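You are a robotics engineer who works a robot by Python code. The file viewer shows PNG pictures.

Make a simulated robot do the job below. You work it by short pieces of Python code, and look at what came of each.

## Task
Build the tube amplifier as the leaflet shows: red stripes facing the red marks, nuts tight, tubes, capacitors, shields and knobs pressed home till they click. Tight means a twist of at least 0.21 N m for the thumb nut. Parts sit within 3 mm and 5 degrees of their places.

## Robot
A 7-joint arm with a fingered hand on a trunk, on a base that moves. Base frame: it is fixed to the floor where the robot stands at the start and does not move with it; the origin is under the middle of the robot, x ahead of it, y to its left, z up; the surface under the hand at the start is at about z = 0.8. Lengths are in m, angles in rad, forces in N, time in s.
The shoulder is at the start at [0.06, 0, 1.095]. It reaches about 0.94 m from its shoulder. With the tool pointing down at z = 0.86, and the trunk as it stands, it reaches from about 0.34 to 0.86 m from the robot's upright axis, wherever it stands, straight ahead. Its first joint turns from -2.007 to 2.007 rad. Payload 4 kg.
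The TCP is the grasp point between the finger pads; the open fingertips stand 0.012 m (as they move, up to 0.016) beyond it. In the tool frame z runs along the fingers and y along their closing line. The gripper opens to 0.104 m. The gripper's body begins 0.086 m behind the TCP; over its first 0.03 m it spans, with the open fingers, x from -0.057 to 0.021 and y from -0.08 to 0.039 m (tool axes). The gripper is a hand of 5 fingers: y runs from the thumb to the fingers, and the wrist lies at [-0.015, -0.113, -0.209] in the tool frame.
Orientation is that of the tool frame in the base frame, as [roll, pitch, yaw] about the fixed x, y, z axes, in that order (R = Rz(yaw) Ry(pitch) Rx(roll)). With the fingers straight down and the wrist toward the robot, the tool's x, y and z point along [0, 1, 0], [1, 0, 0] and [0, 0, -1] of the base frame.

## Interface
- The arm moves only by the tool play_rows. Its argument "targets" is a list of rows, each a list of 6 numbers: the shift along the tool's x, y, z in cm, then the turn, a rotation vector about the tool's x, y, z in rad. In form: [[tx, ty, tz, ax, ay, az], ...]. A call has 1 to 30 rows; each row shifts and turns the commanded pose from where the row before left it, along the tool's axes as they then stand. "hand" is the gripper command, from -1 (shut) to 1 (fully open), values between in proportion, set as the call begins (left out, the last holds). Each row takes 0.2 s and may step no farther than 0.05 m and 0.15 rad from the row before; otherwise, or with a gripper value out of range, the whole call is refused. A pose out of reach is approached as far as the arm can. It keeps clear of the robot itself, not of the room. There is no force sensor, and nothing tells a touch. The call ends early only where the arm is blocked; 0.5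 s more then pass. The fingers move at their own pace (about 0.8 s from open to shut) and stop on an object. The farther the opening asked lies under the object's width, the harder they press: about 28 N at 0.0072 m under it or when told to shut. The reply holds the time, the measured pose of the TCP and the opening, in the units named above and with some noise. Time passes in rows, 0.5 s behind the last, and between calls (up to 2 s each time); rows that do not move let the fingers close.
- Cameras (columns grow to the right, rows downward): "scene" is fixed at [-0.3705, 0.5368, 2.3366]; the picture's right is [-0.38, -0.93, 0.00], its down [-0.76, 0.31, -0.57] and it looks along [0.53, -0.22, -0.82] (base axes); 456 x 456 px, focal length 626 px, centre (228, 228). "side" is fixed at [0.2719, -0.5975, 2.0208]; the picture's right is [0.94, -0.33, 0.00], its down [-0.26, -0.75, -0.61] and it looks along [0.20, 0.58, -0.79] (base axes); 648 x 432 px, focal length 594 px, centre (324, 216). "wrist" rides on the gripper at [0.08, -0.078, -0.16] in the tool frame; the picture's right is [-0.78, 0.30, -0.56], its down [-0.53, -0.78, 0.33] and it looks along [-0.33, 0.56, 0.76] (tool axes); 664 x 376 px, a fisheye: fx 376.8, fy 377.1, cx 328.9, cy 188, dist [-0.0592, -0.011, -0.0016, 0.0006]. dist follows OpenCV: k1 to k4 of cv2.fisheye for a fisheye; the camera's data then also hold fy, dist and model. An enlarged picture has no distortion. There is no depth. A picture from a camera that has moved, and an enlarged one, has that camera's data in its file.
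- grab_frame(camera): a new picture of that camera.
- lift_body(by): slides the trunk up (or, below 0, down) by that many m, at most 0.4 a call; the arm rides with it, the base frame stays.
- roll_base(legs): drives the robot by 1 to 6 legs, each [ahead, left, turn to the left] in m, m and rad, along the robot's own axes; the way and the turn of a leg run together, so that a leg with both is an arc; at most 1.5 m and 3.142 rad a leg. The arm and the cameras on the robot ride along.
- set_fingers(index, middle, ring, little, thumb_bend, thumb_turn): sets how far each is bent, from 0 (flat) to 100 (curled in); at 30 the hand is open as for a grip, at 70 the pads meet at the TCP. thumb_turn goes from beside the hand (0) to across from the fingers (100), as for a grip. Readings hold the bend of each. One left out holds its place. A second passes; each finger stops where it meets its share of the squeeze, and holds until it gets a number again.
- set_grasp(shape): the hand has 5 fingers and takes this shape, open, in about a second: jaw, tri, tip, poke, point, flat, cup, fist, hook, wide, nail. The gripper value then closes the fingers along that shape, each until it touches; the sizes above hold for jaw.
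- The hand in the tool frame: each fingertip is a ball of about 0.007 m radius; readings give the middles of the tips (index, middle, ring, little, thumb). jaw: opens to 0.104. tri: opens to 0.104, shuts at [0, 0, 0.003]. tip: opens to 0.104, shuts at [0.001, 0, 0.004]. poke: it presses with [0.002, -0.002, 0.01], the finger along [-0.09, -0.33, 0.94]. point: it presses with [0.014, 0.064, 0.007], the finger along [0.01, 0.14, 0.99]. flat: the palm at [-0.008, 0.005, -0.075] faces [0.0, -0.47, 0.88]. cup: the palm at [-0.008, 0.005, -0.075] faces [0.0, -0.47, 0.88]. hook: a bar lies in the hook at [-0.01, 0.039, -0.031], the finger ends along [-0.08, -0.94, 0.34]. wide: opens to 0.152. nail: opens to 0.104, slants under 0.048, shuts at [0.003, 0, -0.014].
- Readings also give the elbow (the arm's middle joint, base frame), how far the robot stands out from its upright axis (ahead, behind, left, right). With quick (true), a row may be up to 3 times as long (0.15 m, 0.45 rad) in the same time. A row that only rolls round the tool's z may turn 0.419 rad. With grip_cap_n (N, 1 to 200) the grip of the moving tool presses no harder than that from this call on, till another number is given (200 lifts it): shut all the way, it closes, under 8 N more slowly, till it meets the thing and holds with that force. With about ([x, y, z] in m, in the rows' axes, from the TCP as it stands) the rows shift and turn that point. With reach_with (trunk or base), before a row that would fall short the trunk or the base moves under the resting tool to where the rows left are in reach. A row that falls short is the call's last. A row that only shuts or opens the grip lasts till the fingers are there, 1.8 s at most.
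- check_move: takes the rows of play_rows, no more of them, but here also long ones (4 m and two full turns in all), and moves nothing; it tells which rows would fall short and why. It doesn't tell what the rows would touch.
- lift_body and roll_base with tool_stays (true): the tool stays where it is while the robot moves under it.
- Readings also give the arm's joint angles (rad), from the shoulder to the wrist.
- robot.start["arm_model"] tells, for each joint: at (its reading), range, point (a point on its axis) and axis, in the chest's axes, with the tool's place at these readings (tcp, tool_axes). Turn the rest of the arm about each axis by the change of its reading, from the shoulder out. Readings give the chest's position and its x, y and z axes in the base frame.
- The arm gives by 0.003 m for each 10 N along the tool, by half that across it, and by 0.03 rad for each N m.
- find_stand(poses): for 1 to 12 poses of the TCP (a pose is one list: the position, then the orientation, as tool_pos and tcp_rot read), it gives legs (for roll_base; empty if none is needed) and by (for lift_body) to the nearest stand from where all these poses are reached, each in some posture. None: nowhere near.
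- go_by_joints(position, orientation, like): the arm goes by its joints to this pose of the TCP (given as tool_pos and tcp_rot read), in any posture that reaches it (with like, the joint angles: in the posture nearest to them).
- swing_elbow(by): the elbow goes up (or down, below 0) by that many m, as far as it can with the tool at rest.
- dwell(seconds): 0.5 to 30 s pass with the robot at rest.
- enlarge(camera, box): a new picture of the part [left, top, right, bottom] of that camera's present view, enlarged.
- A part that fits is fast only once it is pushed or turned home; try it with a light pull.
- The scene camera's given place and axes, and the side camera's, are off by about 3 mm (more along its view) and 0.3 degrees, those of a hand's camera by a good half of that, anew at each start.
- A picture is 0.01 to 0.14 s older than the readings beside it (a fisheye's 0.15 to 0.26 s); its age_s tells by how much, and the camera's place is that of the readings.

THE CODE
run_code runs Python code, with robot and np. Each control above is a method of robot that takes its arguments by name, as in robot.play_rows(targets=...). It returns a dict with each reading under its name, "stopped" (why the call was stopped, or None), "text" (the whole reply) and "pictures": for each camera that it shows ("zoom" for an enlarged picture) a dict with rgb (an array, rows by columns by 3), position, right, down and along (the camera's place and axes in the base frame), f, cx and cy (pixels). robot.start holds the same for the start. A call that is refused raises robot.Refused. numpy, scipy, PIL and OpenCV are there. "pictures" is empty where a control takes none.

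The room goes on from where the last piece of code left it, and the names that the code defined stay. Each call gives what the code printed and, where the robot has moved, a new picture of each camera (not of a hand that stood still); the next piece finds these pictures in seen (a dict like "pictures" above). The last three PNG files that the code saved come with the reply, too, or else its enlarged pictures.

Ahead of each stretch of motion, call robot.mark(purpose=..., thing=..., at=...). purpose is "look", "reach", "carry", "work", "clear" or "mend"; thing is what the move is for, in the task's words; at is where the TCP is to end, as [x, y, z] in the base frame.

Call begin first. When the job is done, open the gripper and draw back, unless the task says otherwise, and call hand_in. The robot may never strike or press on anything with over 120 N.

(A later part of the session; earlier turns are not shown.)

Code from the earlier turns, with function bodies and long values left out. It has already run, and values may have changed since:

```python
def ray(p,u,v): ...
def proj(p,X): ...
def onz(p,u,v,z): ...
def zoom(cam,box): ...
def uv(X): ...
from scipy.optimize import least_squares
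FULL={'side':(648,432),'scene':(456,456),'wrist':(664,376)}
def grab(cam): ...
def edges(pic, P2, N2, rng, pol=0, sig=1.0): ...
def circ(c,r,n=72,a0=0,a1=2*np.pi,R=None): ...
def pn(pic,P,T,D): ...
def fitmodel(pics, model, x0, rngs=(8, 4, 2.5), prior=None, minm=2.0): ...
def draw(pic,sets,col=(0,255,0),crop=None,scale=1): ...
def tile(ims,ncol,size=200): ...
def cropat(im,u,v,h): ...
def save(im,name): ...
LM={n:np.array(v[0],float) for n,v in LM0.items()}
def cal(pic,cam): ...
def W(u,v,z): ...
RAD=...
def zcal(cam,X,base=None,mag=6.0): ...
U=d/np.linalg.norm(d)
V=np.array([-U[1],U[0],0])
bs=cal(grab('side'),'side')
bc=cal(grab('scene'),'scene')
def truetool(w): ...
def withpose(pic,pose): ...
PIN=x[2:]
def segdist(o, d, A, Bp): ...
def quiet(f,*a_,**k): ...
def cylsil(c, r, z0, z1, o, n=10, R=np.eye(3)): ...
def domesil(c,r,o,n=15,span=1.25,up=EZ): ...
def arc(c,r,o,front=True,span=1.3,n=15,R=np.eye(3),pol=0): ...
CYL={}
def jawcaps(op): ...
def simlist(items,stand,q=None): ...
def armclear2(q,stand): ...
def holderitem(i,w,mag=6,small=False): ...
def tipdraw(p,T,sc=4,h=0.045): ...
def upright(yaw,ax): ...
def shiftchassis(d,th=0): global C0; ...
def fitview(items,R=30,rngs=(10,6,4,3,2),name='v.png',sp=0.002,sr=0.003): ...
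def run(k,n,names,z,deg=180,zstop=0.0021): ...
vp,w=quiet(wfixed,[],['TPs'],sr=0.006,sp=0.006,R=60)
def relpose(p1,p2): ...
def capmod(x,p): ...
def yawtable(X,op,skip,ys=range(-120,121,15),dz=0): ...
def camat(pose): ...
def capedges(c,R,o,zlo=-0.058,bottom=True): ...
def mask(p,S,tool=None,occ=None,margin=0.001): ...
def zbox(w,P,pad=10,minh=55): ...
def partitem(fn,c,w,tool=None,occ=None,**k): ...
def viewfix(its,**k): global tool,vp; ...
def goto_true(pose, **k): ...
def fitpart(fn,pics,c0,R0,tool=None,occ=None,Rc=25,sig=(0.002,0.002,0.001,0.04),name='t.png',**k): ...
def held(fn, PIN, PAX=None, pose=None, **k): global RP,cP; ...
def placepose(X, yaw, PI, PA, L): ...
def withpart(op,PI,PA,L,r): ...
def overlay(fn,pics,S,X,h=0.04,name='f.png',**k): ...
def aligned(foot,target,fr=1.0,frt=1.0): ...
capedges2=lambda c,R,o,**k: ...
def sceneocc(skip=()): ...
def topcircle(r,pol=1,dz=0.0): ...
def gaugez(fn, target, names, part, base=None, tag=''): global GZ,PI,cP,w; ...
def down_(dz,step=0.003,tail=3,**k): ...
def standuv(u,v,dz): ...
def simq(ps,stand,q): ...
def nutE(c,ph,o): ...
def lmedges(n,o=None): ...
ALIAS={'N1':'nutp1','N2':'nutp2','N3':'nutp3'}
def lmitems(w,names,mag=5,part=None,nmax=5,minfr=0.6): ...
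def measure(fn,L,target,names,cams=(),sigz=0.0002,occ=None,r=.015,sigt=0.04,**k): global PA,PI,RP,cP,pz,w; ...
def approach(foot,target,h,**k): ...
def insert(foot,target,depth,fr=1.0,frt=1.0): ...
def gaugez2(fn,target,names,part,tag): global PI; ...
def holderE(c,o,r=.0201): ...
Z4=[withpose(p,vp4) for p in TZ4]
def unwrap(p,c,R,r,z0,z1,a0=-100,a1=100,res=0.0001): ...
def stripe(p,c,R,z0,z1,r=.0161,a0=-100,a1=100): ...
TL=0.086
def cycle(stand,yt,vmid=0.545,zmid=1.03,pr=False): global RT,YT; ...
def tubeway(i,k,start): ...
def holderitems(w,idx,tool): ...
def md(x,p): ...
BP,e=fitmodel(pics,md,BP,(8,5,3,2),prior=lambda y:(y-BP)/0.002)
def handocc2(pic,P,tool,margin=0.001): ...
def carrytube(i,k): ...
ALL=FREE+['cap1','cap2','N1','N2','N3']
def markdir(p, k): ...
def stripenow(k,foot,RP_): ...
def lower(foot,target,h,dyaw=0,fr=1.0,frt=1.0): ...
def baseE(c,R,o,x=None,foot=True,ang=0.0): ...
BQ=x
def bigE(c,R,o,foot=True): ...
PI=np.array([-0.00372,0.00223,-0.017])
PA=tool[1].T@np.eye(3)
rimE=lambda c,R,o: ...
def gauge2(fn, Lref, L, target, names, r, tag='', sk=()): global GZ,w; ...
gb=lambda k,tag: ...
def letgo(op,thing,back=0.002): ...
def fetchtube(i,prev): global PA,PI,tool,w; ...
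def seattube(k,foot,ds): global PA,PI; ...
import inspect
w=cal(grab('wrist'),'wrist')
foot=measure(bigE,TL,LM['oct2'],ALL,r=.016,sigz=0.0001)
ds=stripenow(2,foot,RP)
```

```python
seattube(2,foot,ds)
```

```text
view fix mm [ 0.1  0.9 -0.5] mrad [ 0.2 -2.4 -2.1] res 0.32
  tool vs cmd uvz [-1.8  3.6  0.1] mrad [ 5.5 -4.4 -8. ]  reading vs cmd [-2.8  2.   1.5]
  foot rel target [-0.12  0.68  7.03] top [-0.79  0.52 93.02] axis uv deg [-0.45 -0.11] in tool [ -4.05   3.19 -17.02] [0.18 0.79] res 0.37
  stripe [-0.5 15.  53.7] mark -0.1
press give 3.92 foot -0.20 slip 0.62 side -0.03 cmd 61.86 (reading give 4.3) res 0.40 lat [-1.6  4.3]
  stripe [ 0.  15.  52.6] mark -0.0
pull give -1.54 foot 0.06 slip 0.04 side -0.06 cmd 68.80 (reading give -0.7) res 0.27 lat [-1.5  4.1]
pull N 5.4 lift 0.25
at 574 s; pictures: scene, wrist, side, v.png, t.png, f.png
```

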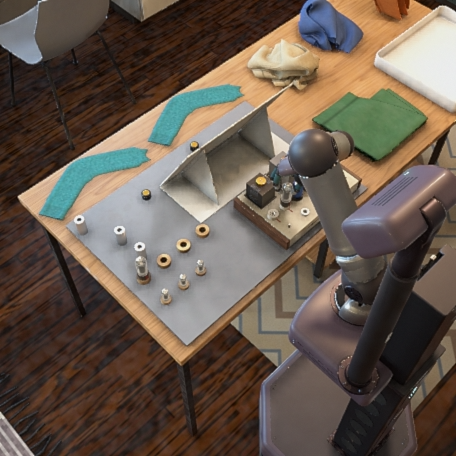

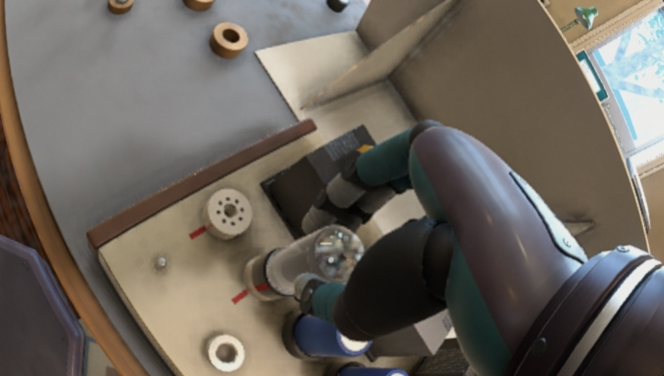

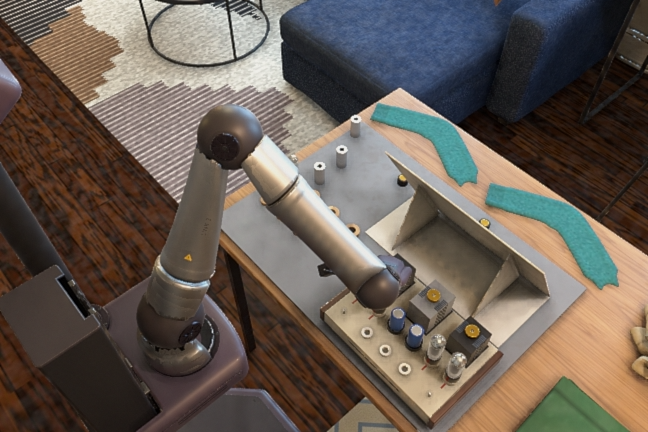

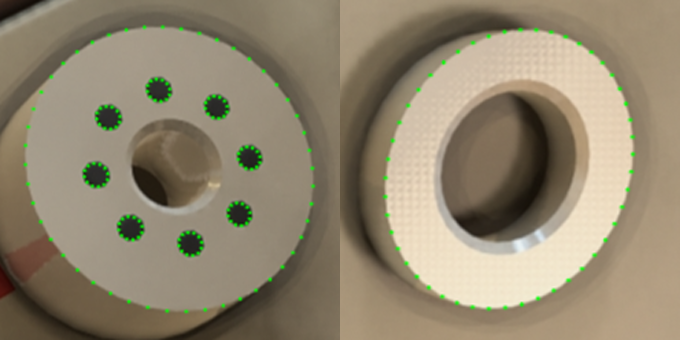

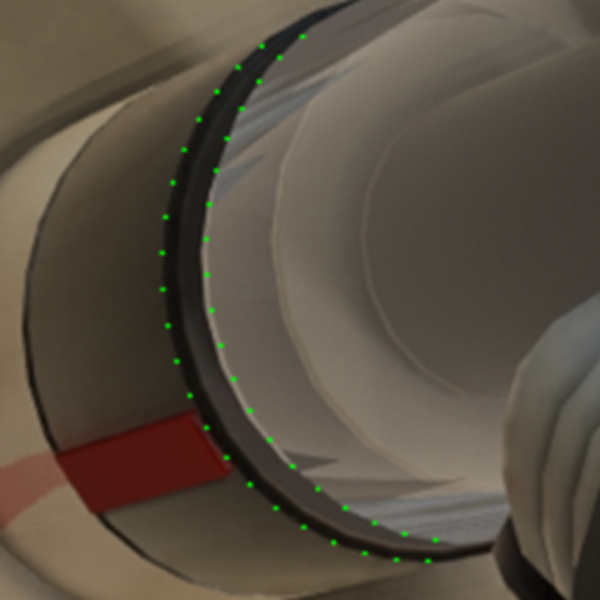

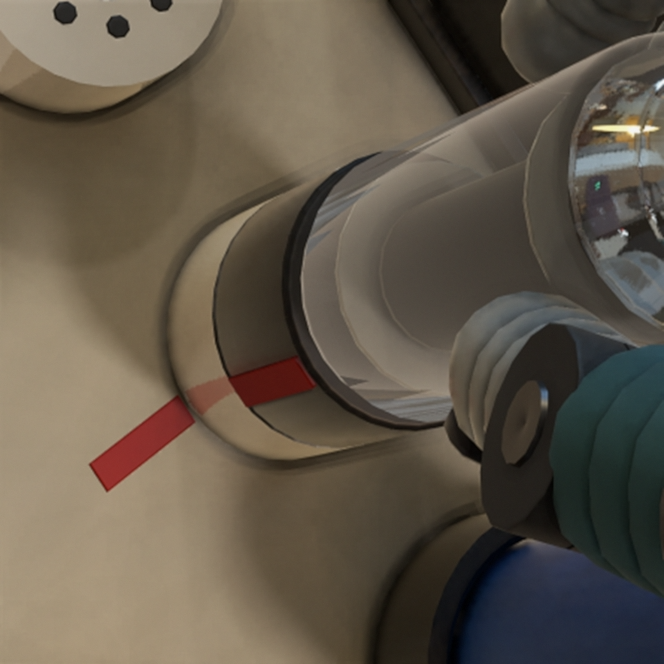

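```python
W2=withpose(w,vp);VP2=vp
ZS=[withpose(zbox(W2,circ(LM['shaft1']-[0,0,.007],.012,8)[0],pad=4,minh=55),vp),
    withpose(zbox(W2,circ(LM['oct1']-V*.022-[0,0,.014],.012,8)[0],pad=4,minh=55),vp),
    withpose(zbox(W2,circ(LM['oct1']+W(-.022,-.07,-.014),.035,8)[0],pad=4,minh=55),vp),
    withpose(zbox(W2,circ(CYL['bh4'][0],.025,8)[0],pad=4,minh=40),vp)]
ims=[draw(ZS[0],[circ(LM['shaft1'],.003,16)[0],circ(LM['shaft1']-[0,0,.014],.003,16)[0]]),ZS[1]['rgb'],ZS[2]['rgb'],draw(ZS[3],[np.vstack([s[0] for s in holderE(CYL['bh4'][0],vp[0])]),circ(CYL['bh4'][0],.02,24)[0]])]
save(tile(ims,2,600),'z.png'); print(RAD)
```

```text
{'shield': (0.0145, 1), 'cap': (0.011, 1), 'knob': (0.0099, 1), 'nut': (0.0031, -1), 'T': (0.0037, -1), 'oct': (0.016, 1), 'nov': (0.0122, 1), 'ring': (0.0189, -1)}
at 574 s; pictures: z.png
```

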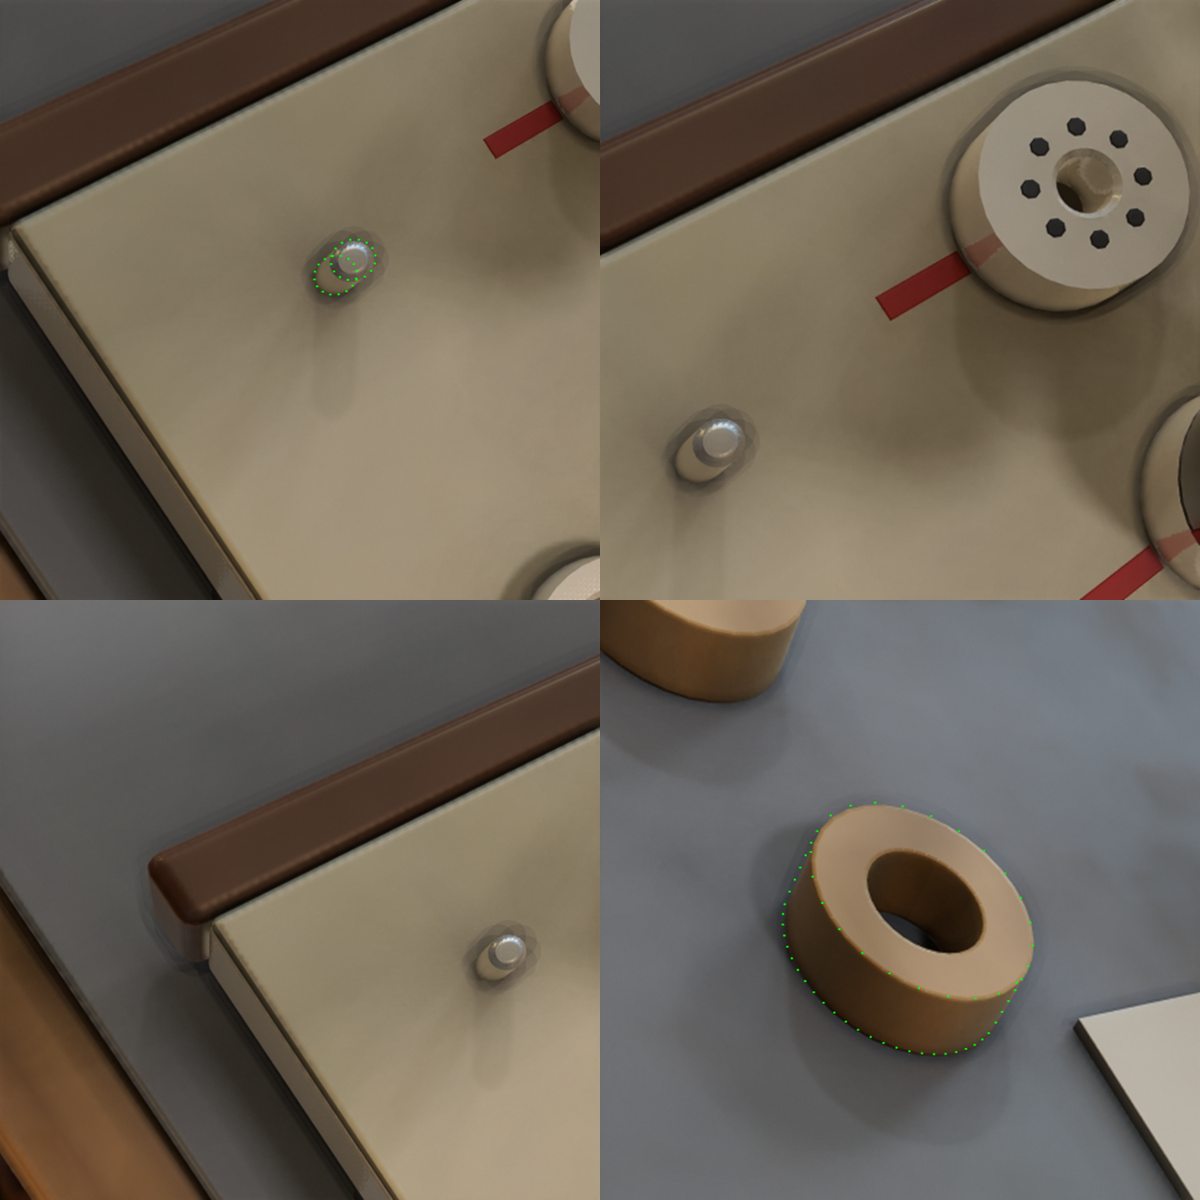

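```python
def lineE(A,B,nrm,n=15,pol=0):
    P=np.linspace(A,B,n);T=(B-A)/np.linalg.norm(B-A);return (P,np.tile(T,(n,1)),np.tile(nrm,(n,1)),pol)
def snap(pic,s,rngs=(14,5)):
    P,T,D_,pol=s
    for rng in rngs:
        p,n=pn(pic,P,T,D_);e,m=edges(pic,p,n,rng,pol);Q=np.array([onz(pic,*e[i],P[i,2]) for i in range(len(P))])
        t=(P-P[0])@T[0];d=((Q-P)*D_).sum(1);k=least_squares(lambda y:(y[0]+y[1]*t-d)*1e4,[np.median(d),0],loss='cauchy').x;P=P+D_*(k[0]+k[1]*t)[:,None]
    print('   snap',np.round(uv(P[0])*1000,1),np.round(uv(P[-1])*1000,1),'scatter',round(np.std(d-k[0]-k[1]*t)*1000,2),'m',round(np.median(m),1));return (P,T,D_,pol)
zc=LM['oct1'][2]-.0138;s=664/600
cor=onz(ZS[2],215*s,322*s,zc);print(uv(cor)*1000)
m1=onz(ZS[1],277*s,297*s,zc);m2=onz(ZS[1],291*s,320*s,zc);print(uv(m1)*1000,uv(m2)*1000)
XL={}
XL['corner']=[snap(ZS[2],lineE(cor+V*.004,cor+V*.06,-U,21,1)),snap(ZS[2],lineE(cor+U*.004,cor+U*.045,-V,21,1))]
XL['mark1']=[snap(ZS[1],lineE(m1+V*.001,m1+V*.012,-U,8,-1),(6,3)),snap(ZS[1],lineE(m2+V*.001,m2+V*.012,U,8,-1),(6,3)),snap(ZS[1],lineE(m1+U*.0007,m2-U*.0007,-V,5,-1),(6,3))]
save(tile([draw(ZS[2],[s_[0] for s_ in XL['corner']]),draw(ZS[1],[s_[0] for s_ in XL['mark1']])],2,660),'z.png')
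```

```text
[186.1088 444.3697 859.3321]
[208.2018 505.0216 859.3321] [212.0177 504.8999 859.3321]
   snap [185.6 448.4 859.3] [185.5 504.4 859.3] scatter 0.01 m 25.0
   snap [190.1 444.2 859.3] [231.1 444.2 859.3] scatter 0.0 m 16.6
   snap [208.1 506.  859.3] [208.1 517.  859.3] scatter 0.0 m 12.7
   snap [212.1 505.9 859.3] [212.1 516.9 859.3] scatter 0.0 m 13.1
   snap [208.9 504.7 859.3] [211.3 504.7 859.3] scatter 0.01 m 16.3
at 574 s; pictures: z.png
```

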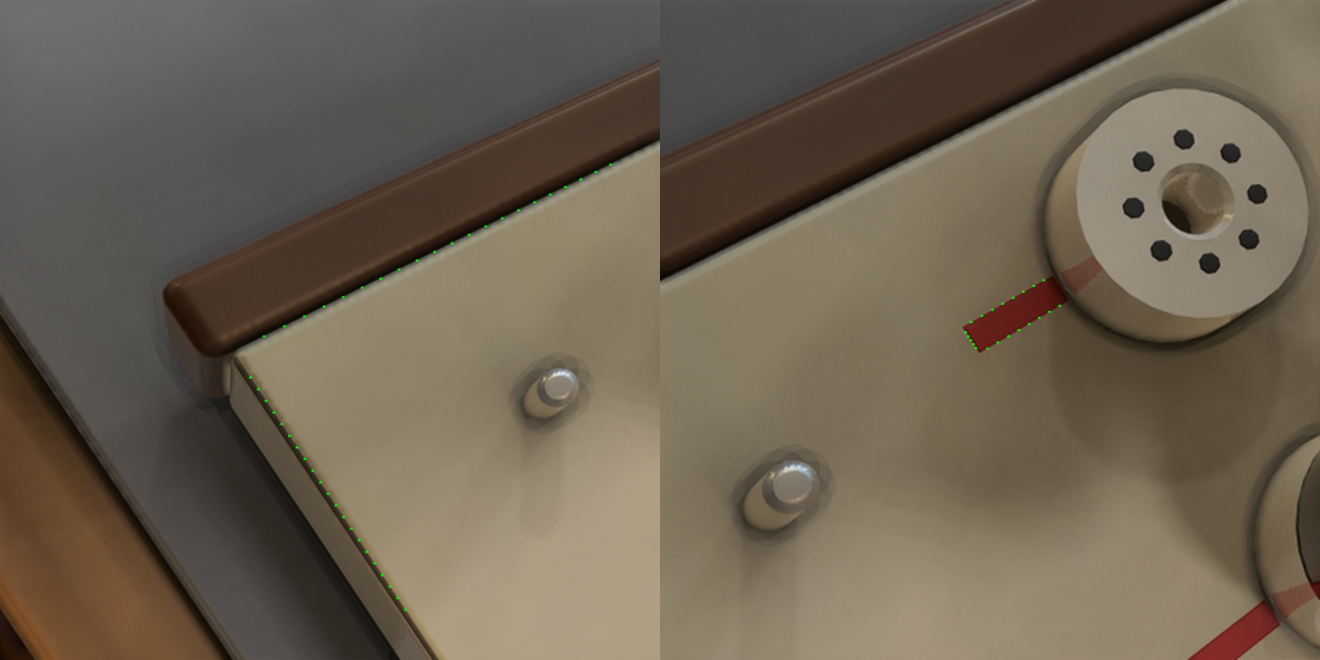

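```python
_lmi=lmitems
def lmitems(w,names,mag=5,part=None,nmax=5,minfr=0.6):
    out=_lmi(w,[n for n in names if n not in XL and n[:2]!='bh'],mag,part,nmax,minfr);tl=truetool(w)
    for n in names:
        if n in XL:
            so=sceneocc()
            def occ(o,P):
                m=so(o,P)
                if part is not None: m|=segdist(o,(P-o)*.999,tl[0]+tl[1]@PI,tl[0]+tl[1]@(PI-PA[:,2]*part[0]))<part[1]+.002
                return m
            if (XL[n][0][0][0]-w['position'])@w['along']<0.03: continue
            m=mask(w,XL[n],tl,occ,0.003)
            if len(m)>=2 and sum(len(s[0]) for s in m)>0.7*sum(len(s[0]) for s in XL[n]):
                p=zbox(w,np.vstack([s[0] for s in m]),pad=10,minh=60);out.append((p,mask(p,XL[n],tl,occ,0.003)))
        elif n[:2]=='bh': out+=holderitems(w,[int(n[2])],tl)
    return out
CYL['o2']=(LM['oct2']+[0,0,TL],.0155,.015); ALL.remove('oct2'); letgo(0.045,'big tube'); fetchtube(1,'o2')
```

```text
[(10.0, 'big1', 'middle', 18), (20.5, 'T1s', 'middle', 0), (46.3, 'nutp1', 'middle', 3), (87.0, 'board', 'palm', 10)] [(10.0, 'big1', 'middle', 15)] {'err': 0.02, 'clr': 0.2, 'j6': 0.43, 'dq': 0.12, 'mg': 0.52} [-1.07  0.8  -0.76  1.65  1.28  0.43 -0.93]
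clock: 579.9 | stopped: None | gripper_width: 0.0466 | bend: [53.0, 53.0, 95.0, 96.0, 51.0, 100.0] | joint angles: [-1.018, 0.757, -0.733, 1.681, 1.292, 0.421, -0.986]
  uvz [-0.1822  0.6585  0.9247] err mm [4.2 2.4 2.2] mrad [ 0.9 -6.  -5.7] rows 22
  view fix mm [1.1 0.6 0.4] mrad [-0.8 -1.   0.1] res 0.2
  tool vs cmd uvz [-1.7  6.5  3.4] mrad [ 0.4 -8.  -4.8]  reading vs cmd [-0.6  4.8  2.2]
clock: 583.0 | stopped: None | gripper_width: 0.0217 | bend: [63.0, 61.0, 100.0, 100.0, 60.0, 100.0] | joint angles: [-0.949, 0.785, -0.635, 1.7, 1.429, 0.368, -1.15]
  uvz [-0.181   0.6552  0.8939] err mm [2.4 3.2 2.3] mrad [ 2.6 -6.  -3.5] rows 3
[[0.0092, 0.0171, 0.0041], [-0.0081, 0.0178, 0.0038], [-0.0253, -0.0064, -0.0635], [-0.0358, -0.0071, -0.0689], [0.001, -0.0202, 0.003]]
  in tool [ -1.95   1.14 -16.99] axis in tool deg [-0.44 -0.19] res 0.22
at 583 s; pictures: scene, wrist, side, v.png, t.png
```

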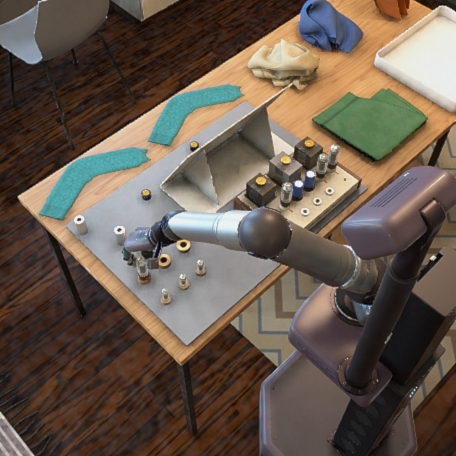

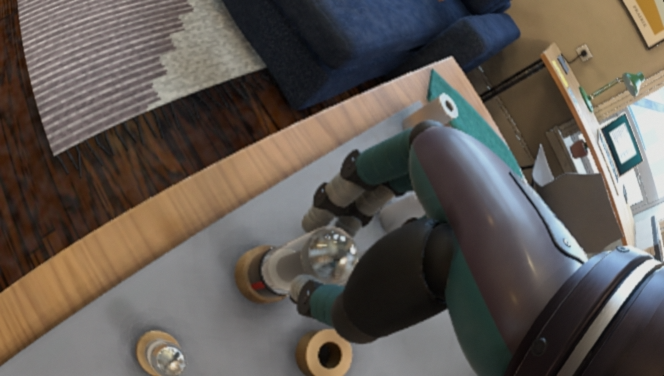

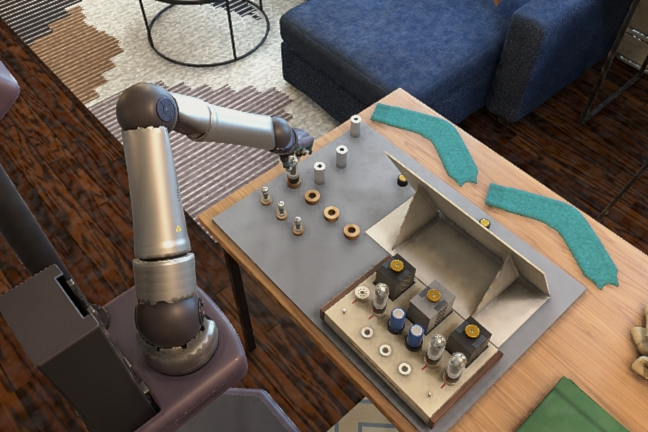

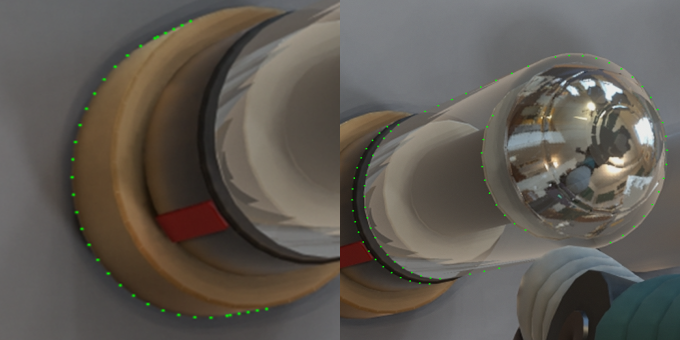

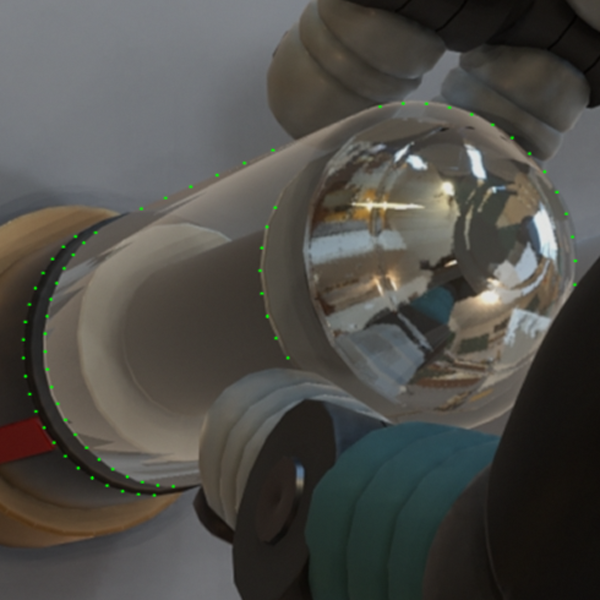

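```python
w=cal(grab('wrist'),'wrist');tool=truetool(w)
quiet(viewfix,holderitems(w,[1,2],tool)+lmitems(w,['shield1'],nmax=2))
ZSM=[withpose(zbox(withpose(w,vp),circ(CYL['small1'][0]-[0,0,.025],.02,8)[0],pad=4,minh=40),vp)]
ZSM+=[zcal(c_,CYL['small2'][0]-[0,0,.025],{'scene':bc,'side':bs}[c_],6) for c_ in('scene','side')]
save(tile([z['rgb'] for z in ZSM+list(Z4[4:7])],3,500),'z.png')
r=carrytube(1,1)
ALL+=['corner','mark1','bh3','bh4']
foot=measure(bigE,TL,LM['oct1'],ALL,r=.016,sigz=0.0001); ds=stripenow(1,foot,RP)
```

```text
Traceback (most recent call last):
  File "code209", line 4, in <module>
    ZSM+=[zcal(c_,CYL['small2'][0]-[0,0,.025],{'scene':bc,'side':bs}[c_],6) for c_ in('scene','side')]
          ~~~~^^^^^^^^^^^^^^^^^^^^^^^^^^^^^^^^^^^^^^^^^^^^^^^^^^^^^^^^^^^^^
  File "code18", line 5, in zcal
    return cal(zc(cam,X,base,mag),cam)
               ~~^^^^^^^^^^^^^^^^
TypeError: 'numpy.float64' object is not callable
at 583 s; pictures: v.png
```

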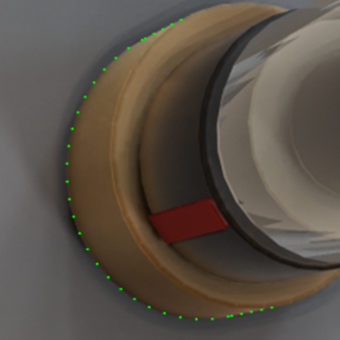

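```python
src=''.join(inspect.findsource(zcal)[0])
print(src[:1500])
for f in (zoom,grab,proj,ray,onz,tile,save):
    t=''.join(inspect.findsource(f)[0])
    if 'def zc(' in t: i=t.index('def zc(');print('FOUND',t[i:i+600]);break
```

```text
FOUND def zc(cam,X,base,mag=6.0):
    u,v=proj(base,X);W,H=FULL[cam]
    if cam=='wrist': hw=hh=W/mag/2
    else: hw,hh=W/mag/2,H/mag/2
    u=np.clip(u,hw,W-hw);v=np.clip(v,hh,H-hh)
    return zoom(cam,[u-hw,v-hh,u+hw,v+hh])
at 583 s; pictures: none, as the robot has not moved
```

```python
def zc(cam,X,base,mag=6.0):
    u,v=proj(base,X);W_,H=FULL[cam]
    if cam=='wrist': hw=hh=W_/mag/2
    else: hw,hh=W_/mag/2,H/mag/2
    u=np.clip(u,hw,W_-hw);v=np.clip(v,hh,H-hh)
    return zoom(cam,[u-hw,v-hh,u+hw,v+hh])
ZSM=ZSM[:1]+[zcal(c_,CYL['small2'][0]-[0,0,.025],{'scene':bc,'side':bs}[c_],6) for c_ in('scene','side')]
save(tile([z['rgb'] for z in ZSM+list(Z4[4:7])],3,500),'z.png')
r=carrytube(1,1)
ALL+=['corner','mark1','bh3','bh4']
foot=measure(bigE,TL,LM['oct1'],ALL,r=.016,sigz=0.0001); ds=stripenow(1,foot,RP)
```

```text
[(19.2, 'o2', 'part', 20), (32.1, 'small2', 'spigot', 7), (32.4, 'small3', 'spigot', 9), (36.3, 'T1s', 'part', 16)] {'err': 0.02, 'clr': 0.2, 'j6': 0.37, 'dq': 0.12, 'mg': 0.46} [-0.38  0.4  -0.99  2.15  1.32  0.89 -1.98]
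clock: 588.6 | stopped: None | gripper_width: 0.0227 | bend: [63.0, 61.0, 100.0, 100.0, 61.0, 100.0] | joint angles: [-0.318, 0.435, -0.991, 2.124, 1.333, 0.951, -2.004]
  uvz [0.2064 0.5333 0.9647] err mm [1.1 3.9 1.9] mrad [ 3.4 -2.1 -7.7] rows 24
  view fix mm [18.8 11.3  4.2] mrad [-38.7  64.8  -7.6] res 0.25
  tool vs cmd uvz [-2.6 10.8 -0.6] mrad [-34.5  62.5 -12.9]  reading vs cmd [-3.2  2.4  1.9]
  foot rel target [-1.55  3.95 20.11] top [ -1.29  10.21 105.89] axis uv deg [0.18 4.17] in tool [ -2.84   0.91 -16.99] [-1.06 -0.39] res 0.28
  stripe [-0.8 15.  51.4] mark -0.04
at 589 s; pictures: scene, wrist, side, z.png, v.png, t.png
```

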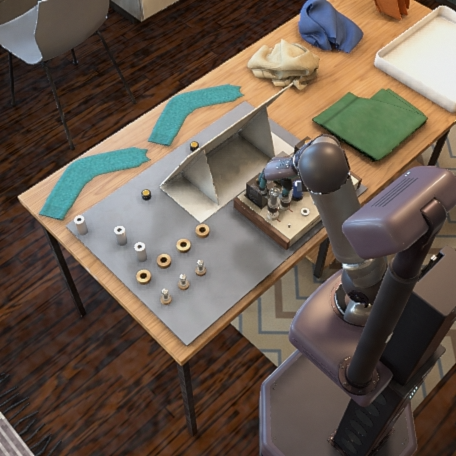

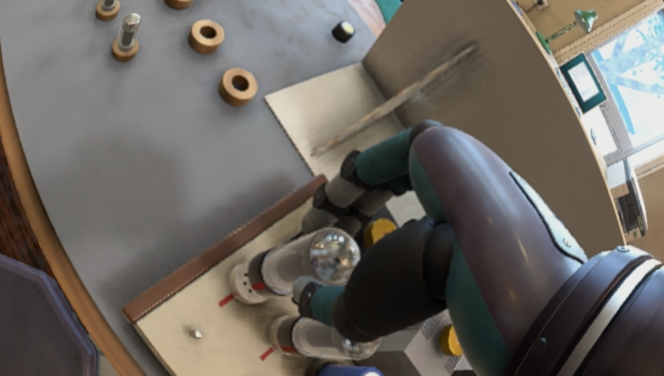

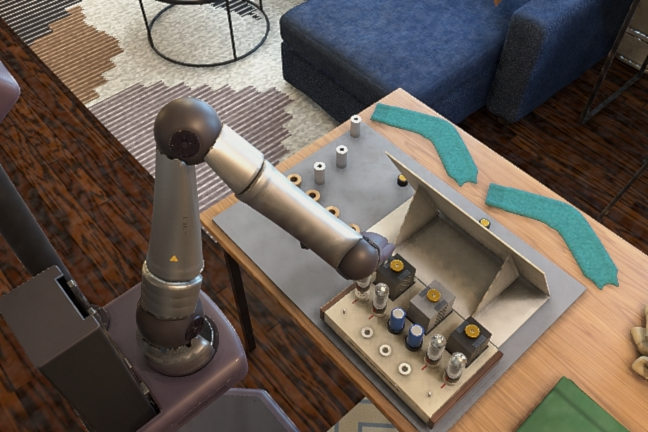

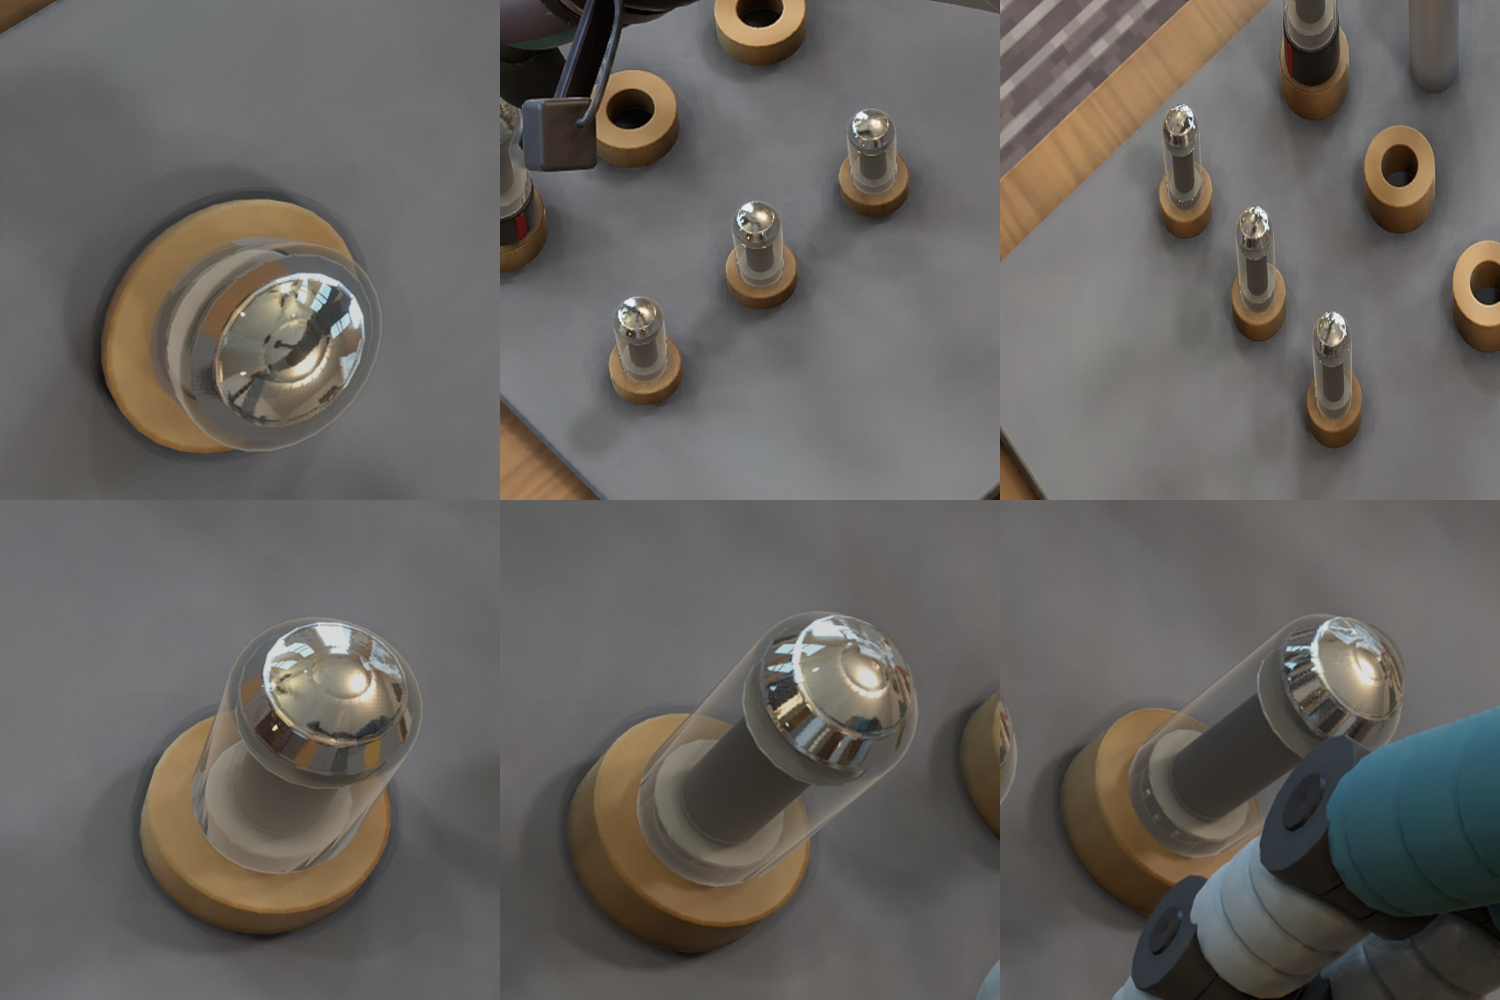

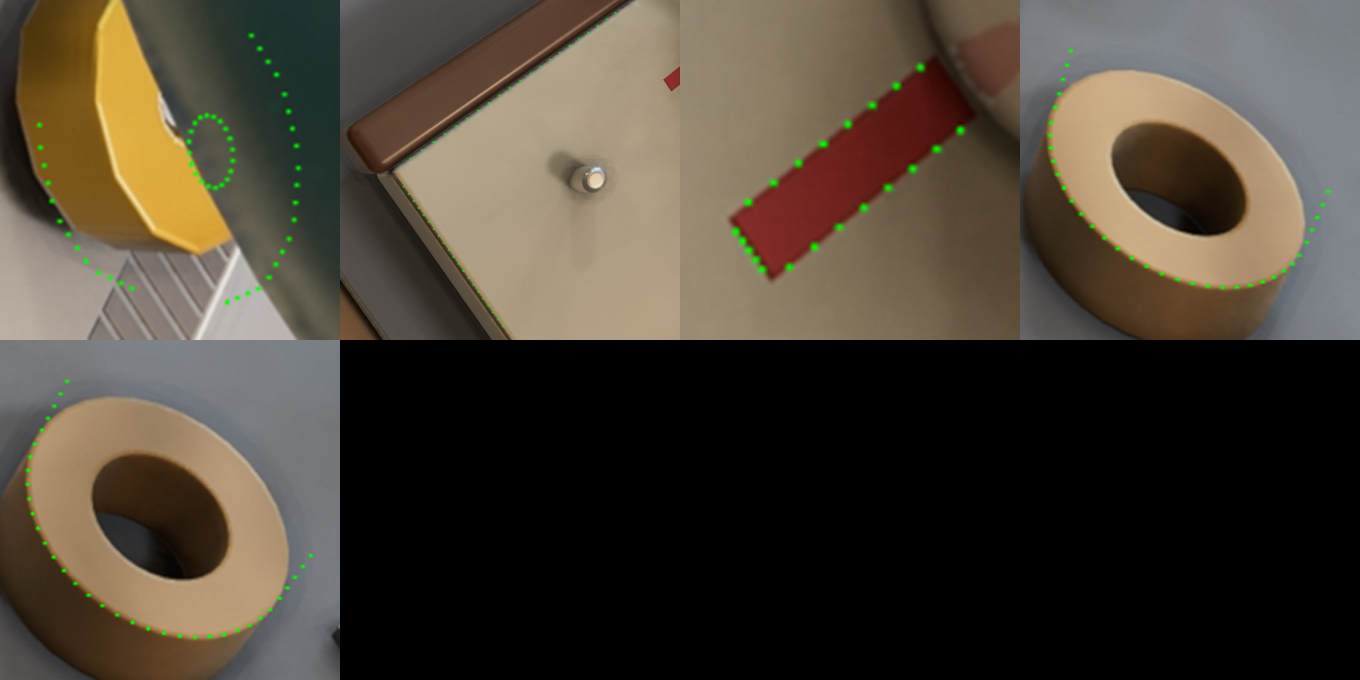

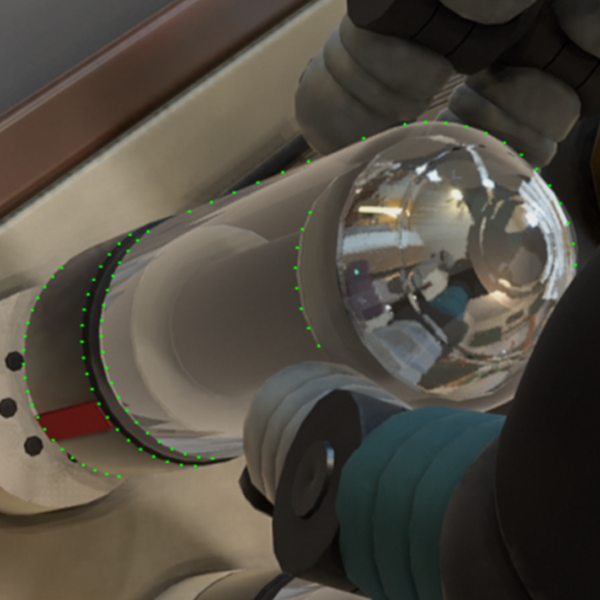

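```python
def emptyE(c,o,x=(.0200,.0100)):
    return [(*circ(c,x[0],36),1),(*circ(c,x[1],24),-1)]+arc(np.array([c[0],c[1],.8103]),.0201,o,span=1.3,n=15)
x,e=fitmodel([ZS[3]],lambda x,p:emptyE(x[:3],p['position'],x[3:]),[*CYL['bh4'][0],.02,.0100],(14,7,3),prior=lambda y:(y[:3]-CYL['bh4'][0])/.002);print((uv(x[:3])*1000).round(2),x[3:]*1000,e)
dh=x[:3]-CYL['bh4'][0];EH=x[3:]
def lmitems(w,names,mag=5,part=None,nmax=5,minfr=0.6):
    out=_lmi(w,[n for n in names if n not in XL and n[:2]!='bh'],mag,part,nmax,minfr);tl=truetool(w)
    for n in names:
        if n in XL or n[:2]=='bh':
            so=sceneocc((n,))
            def occ(o,P):
                m=so(o,P)
                if part is not None: m|=segdist(o,(P-o)*.999,tl[0]+tl[1]@PI,tl[0]+tl[1]@(PI-PA[:,2]*part[0]))<part[1]+.002
                return m
            E=XL[n] if n in XL else emptyE(CYL[n][0]+dh,w['position'],EH)
            if (E[0][0][0]-w['position'])@w['along']<0.03: continue
            m=mask(w,E,tl,occ,0.003)
            if len(m)>=2 and sum(len(s[0]) for s in m)>0.7*sum(len(s[0]) for s in E):
                p=zbox(w,np.vstack([s[0] for s in m]),pad=10,minh=60);out.append((p,mask(p,E,tl,occ,0.003)))
    return out
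ALL=[n for n in ALL if n[0]!='N']
foot=measure(bigE,TL,LM['oct1'],ALL,r=.016,sigz=0.0001); ds=stripenow(1,foot,RP)
p=withpose(zbox(withpose(w,vp),circ(LM['oct1'],.02,8)[0]),vp);save(draw(p,[e_[0] for e_ in lmedges('oct1')]),'z.png')
```

```text
[ 45.48 660.16 826.13] [19.9177 10.4443] 0.20743257461174414
  view fix mm [ 1.3  0.5 -1. ] mrad [ 0.4 -0.6 -3.5] res 0.14
  tool vs cmd uvz [-1.5  3.1  1.4] mrad [ 4.8 -2.8 -8.7]  reading vs cmd [-3.2  2.4  1.9]
  foot rel target [-1.22  1.47 22.13] top [  0.02   1.26 108.12] axis uv deg [ 0.83 -0.14] in tool [ -2.86   0.92 -17.  ] [-1.05 -0.39] res 0.3
  stripe [-0.6 14.8 57.6] mark -0.07
at 589 s; pictures: v.png, t.png, z.png
```

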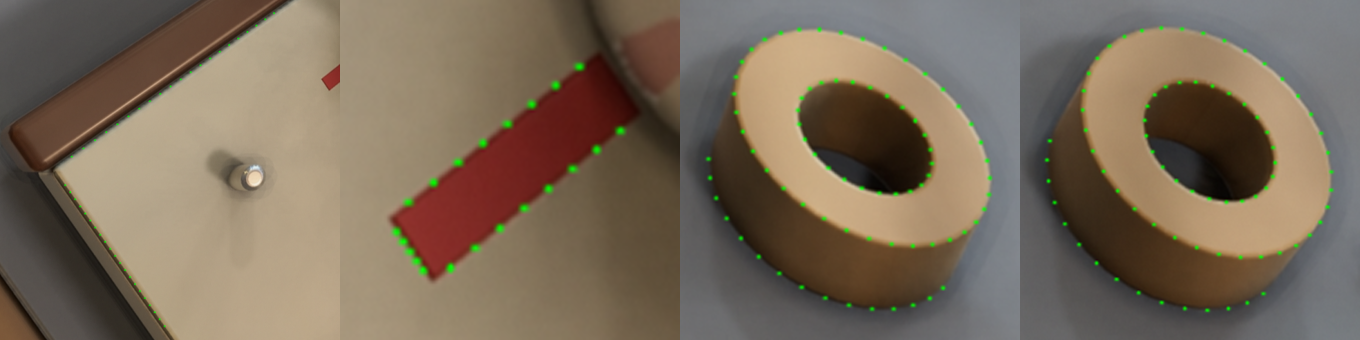

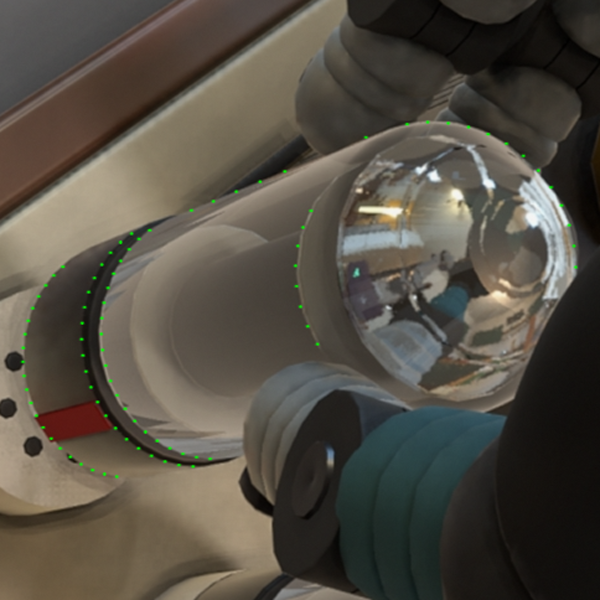

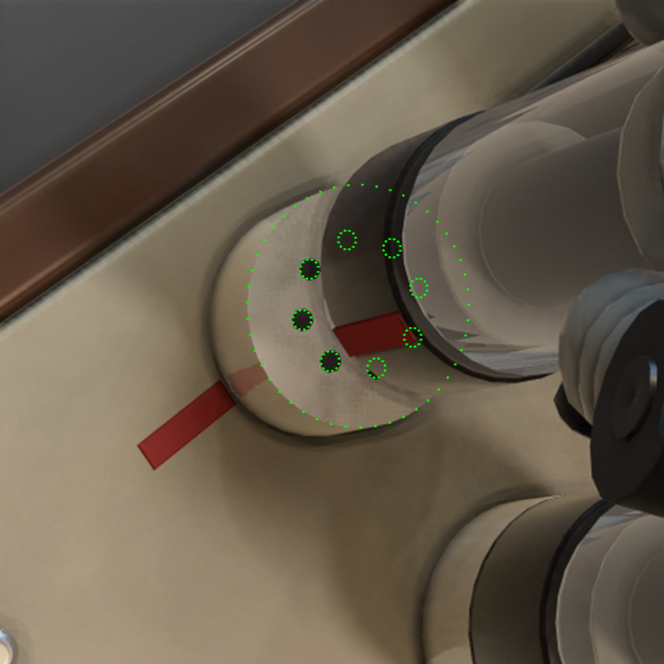

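```python
seattube(1,foot,ds)
```

```text
view fix mm [ 0.2 -0.1 -0.9] mrad [ 0.9 -1.  -1.6] res 0.13
  tool vs cmd uvz [-1.3  3.7  0.9] mrad [ 7.3 -3.7 -9.8]  reading vs cmd [-2.5  2.4  1.5]
  foot rel target [0.5  0.61 6.53] top [ 0.25  0.95 92.53] axis uv deg [-0.16  0.23] in tool [ -3.13   1.2  -17.  ] [-0.96  0.03] res 0.3
  stripe [-1.5 15.  51.1] mark 0.11
press give 5.75 foot 0.03 slip 0.85 side -0.14 cmd 61.01 (reading give 6.5) res 0.33 lat [-1.2  4. ]
  stripe [ 0.  15.  49.2] mark -0.01
pull give -0.28 foot 0.30 slip -0.03 side -0.15 cmd 68.92 (reading give 0.1) res 0.22 lat [-1.3  3.8]
pull N 4.1 lift 0.27
at 594 s; pictures: scene, wrist, side, v.png, t.png, f.png
```

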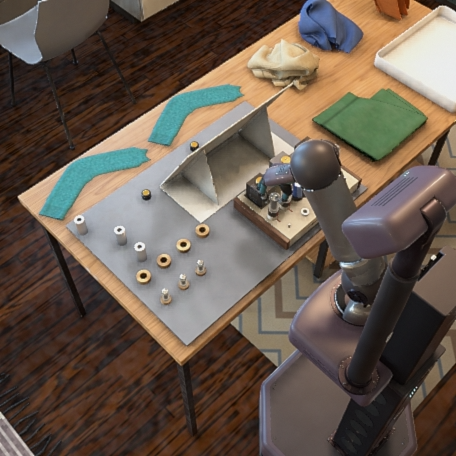

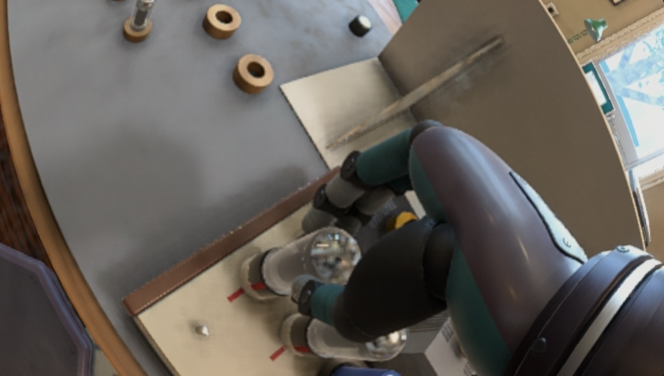

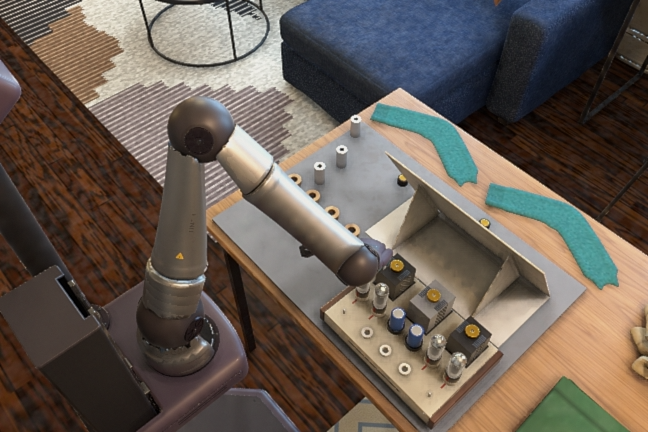

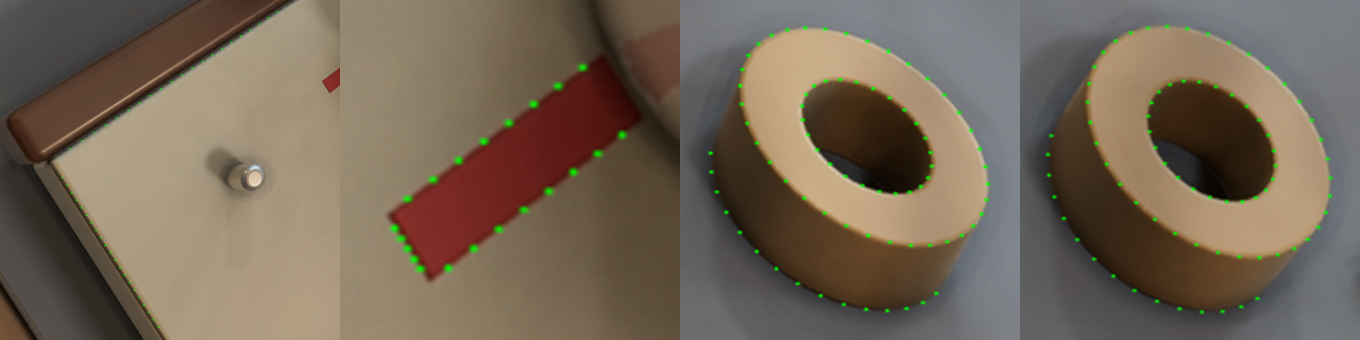

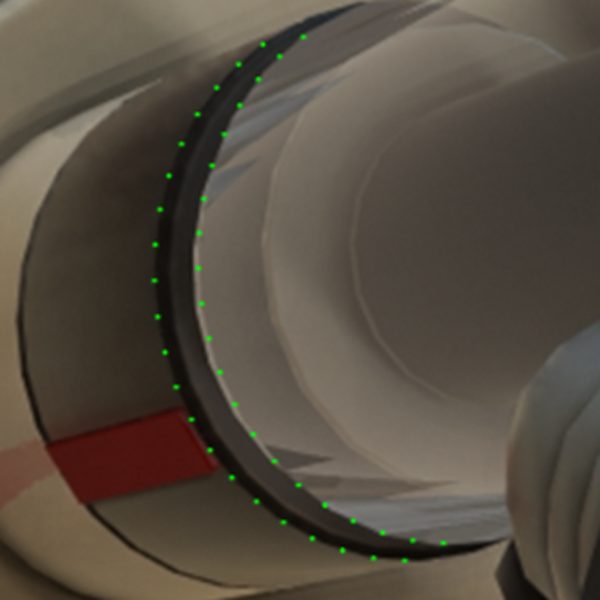

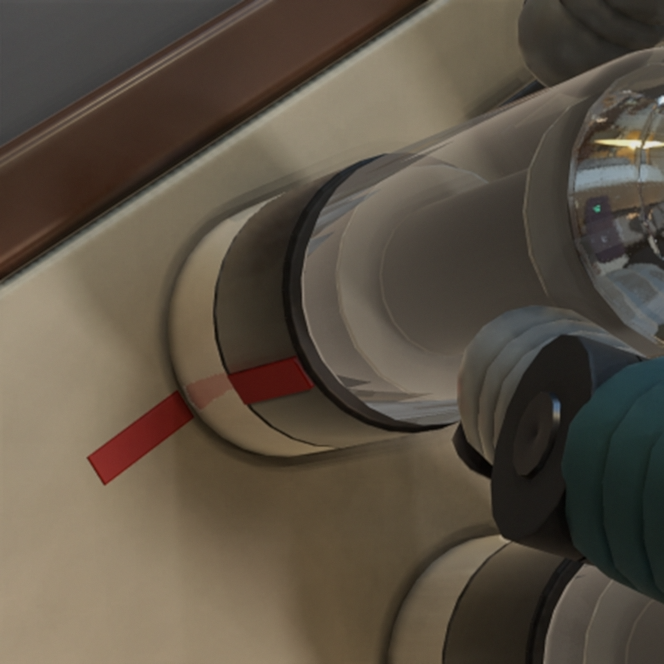

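```python
CYL['o1']=(LM['oct1']+[0,0,TL],.0155,.015); ALL.remove('oct1')
wv=withpose(w,vp);ZSM.append(withpose(zbox(wv,circ(CYL['small3'][0]-[0,0,.025],.02,8)[0],pad=4,minh=40),vp))
def smodel(c,o,x):
    # c: centre on the mat
    rh,zh,rg,zd,rm,zm,rk,zk=x;Z=lambda z:c+[0,0,z]
    return arc(Z(zh),rh,o,span=1.7,n=25,pol=1)+arc(Z(.0003),rh,o,span=1.3,n=17)+cylsil(c,rg,zh+.012,zd-.001,o,8)+domesil(Z(zd),rg,o,17,1.35)+arc(Z(zm),rm,o,span=1.0,n=13)+[(*circ(Z(zk),rk,24),0)]
X0=np.array([.015,.011,.0102,.045,.0093,.0425,.0075,.051])
SP=[(Z4[4],1),(Z4[5],2),(Z4[6],3),(ZSM[0],1),(ZSM[3],3)]
ims=[]
for p,i in SP:
    c=CYL['small%d'%i][0]*[1,1,0]+[0,0,.81];P=np.vstack([s_[0] for s_ in smodel(c,p['position'],X0)]);px=proj(p,P);lo,hi=px.min(0),px.max(0);ims.append(cropat(draw(p,[P]),*((lo+hi)/2),int((hi-lo).max()/2+25)));print(uv(p['position']))
save(tile(ims,3,560),'z.png')
```

```text
[-0.2291  0.5031  1.0145]
[-0.2291  0.5031  1.0145]
[-0.2291  0.5031  1.0145]
[-0.2147  0.5494  1.0582]
[0.1723 0.4242 1.1023]
at 594 s; pictures: z.png
```

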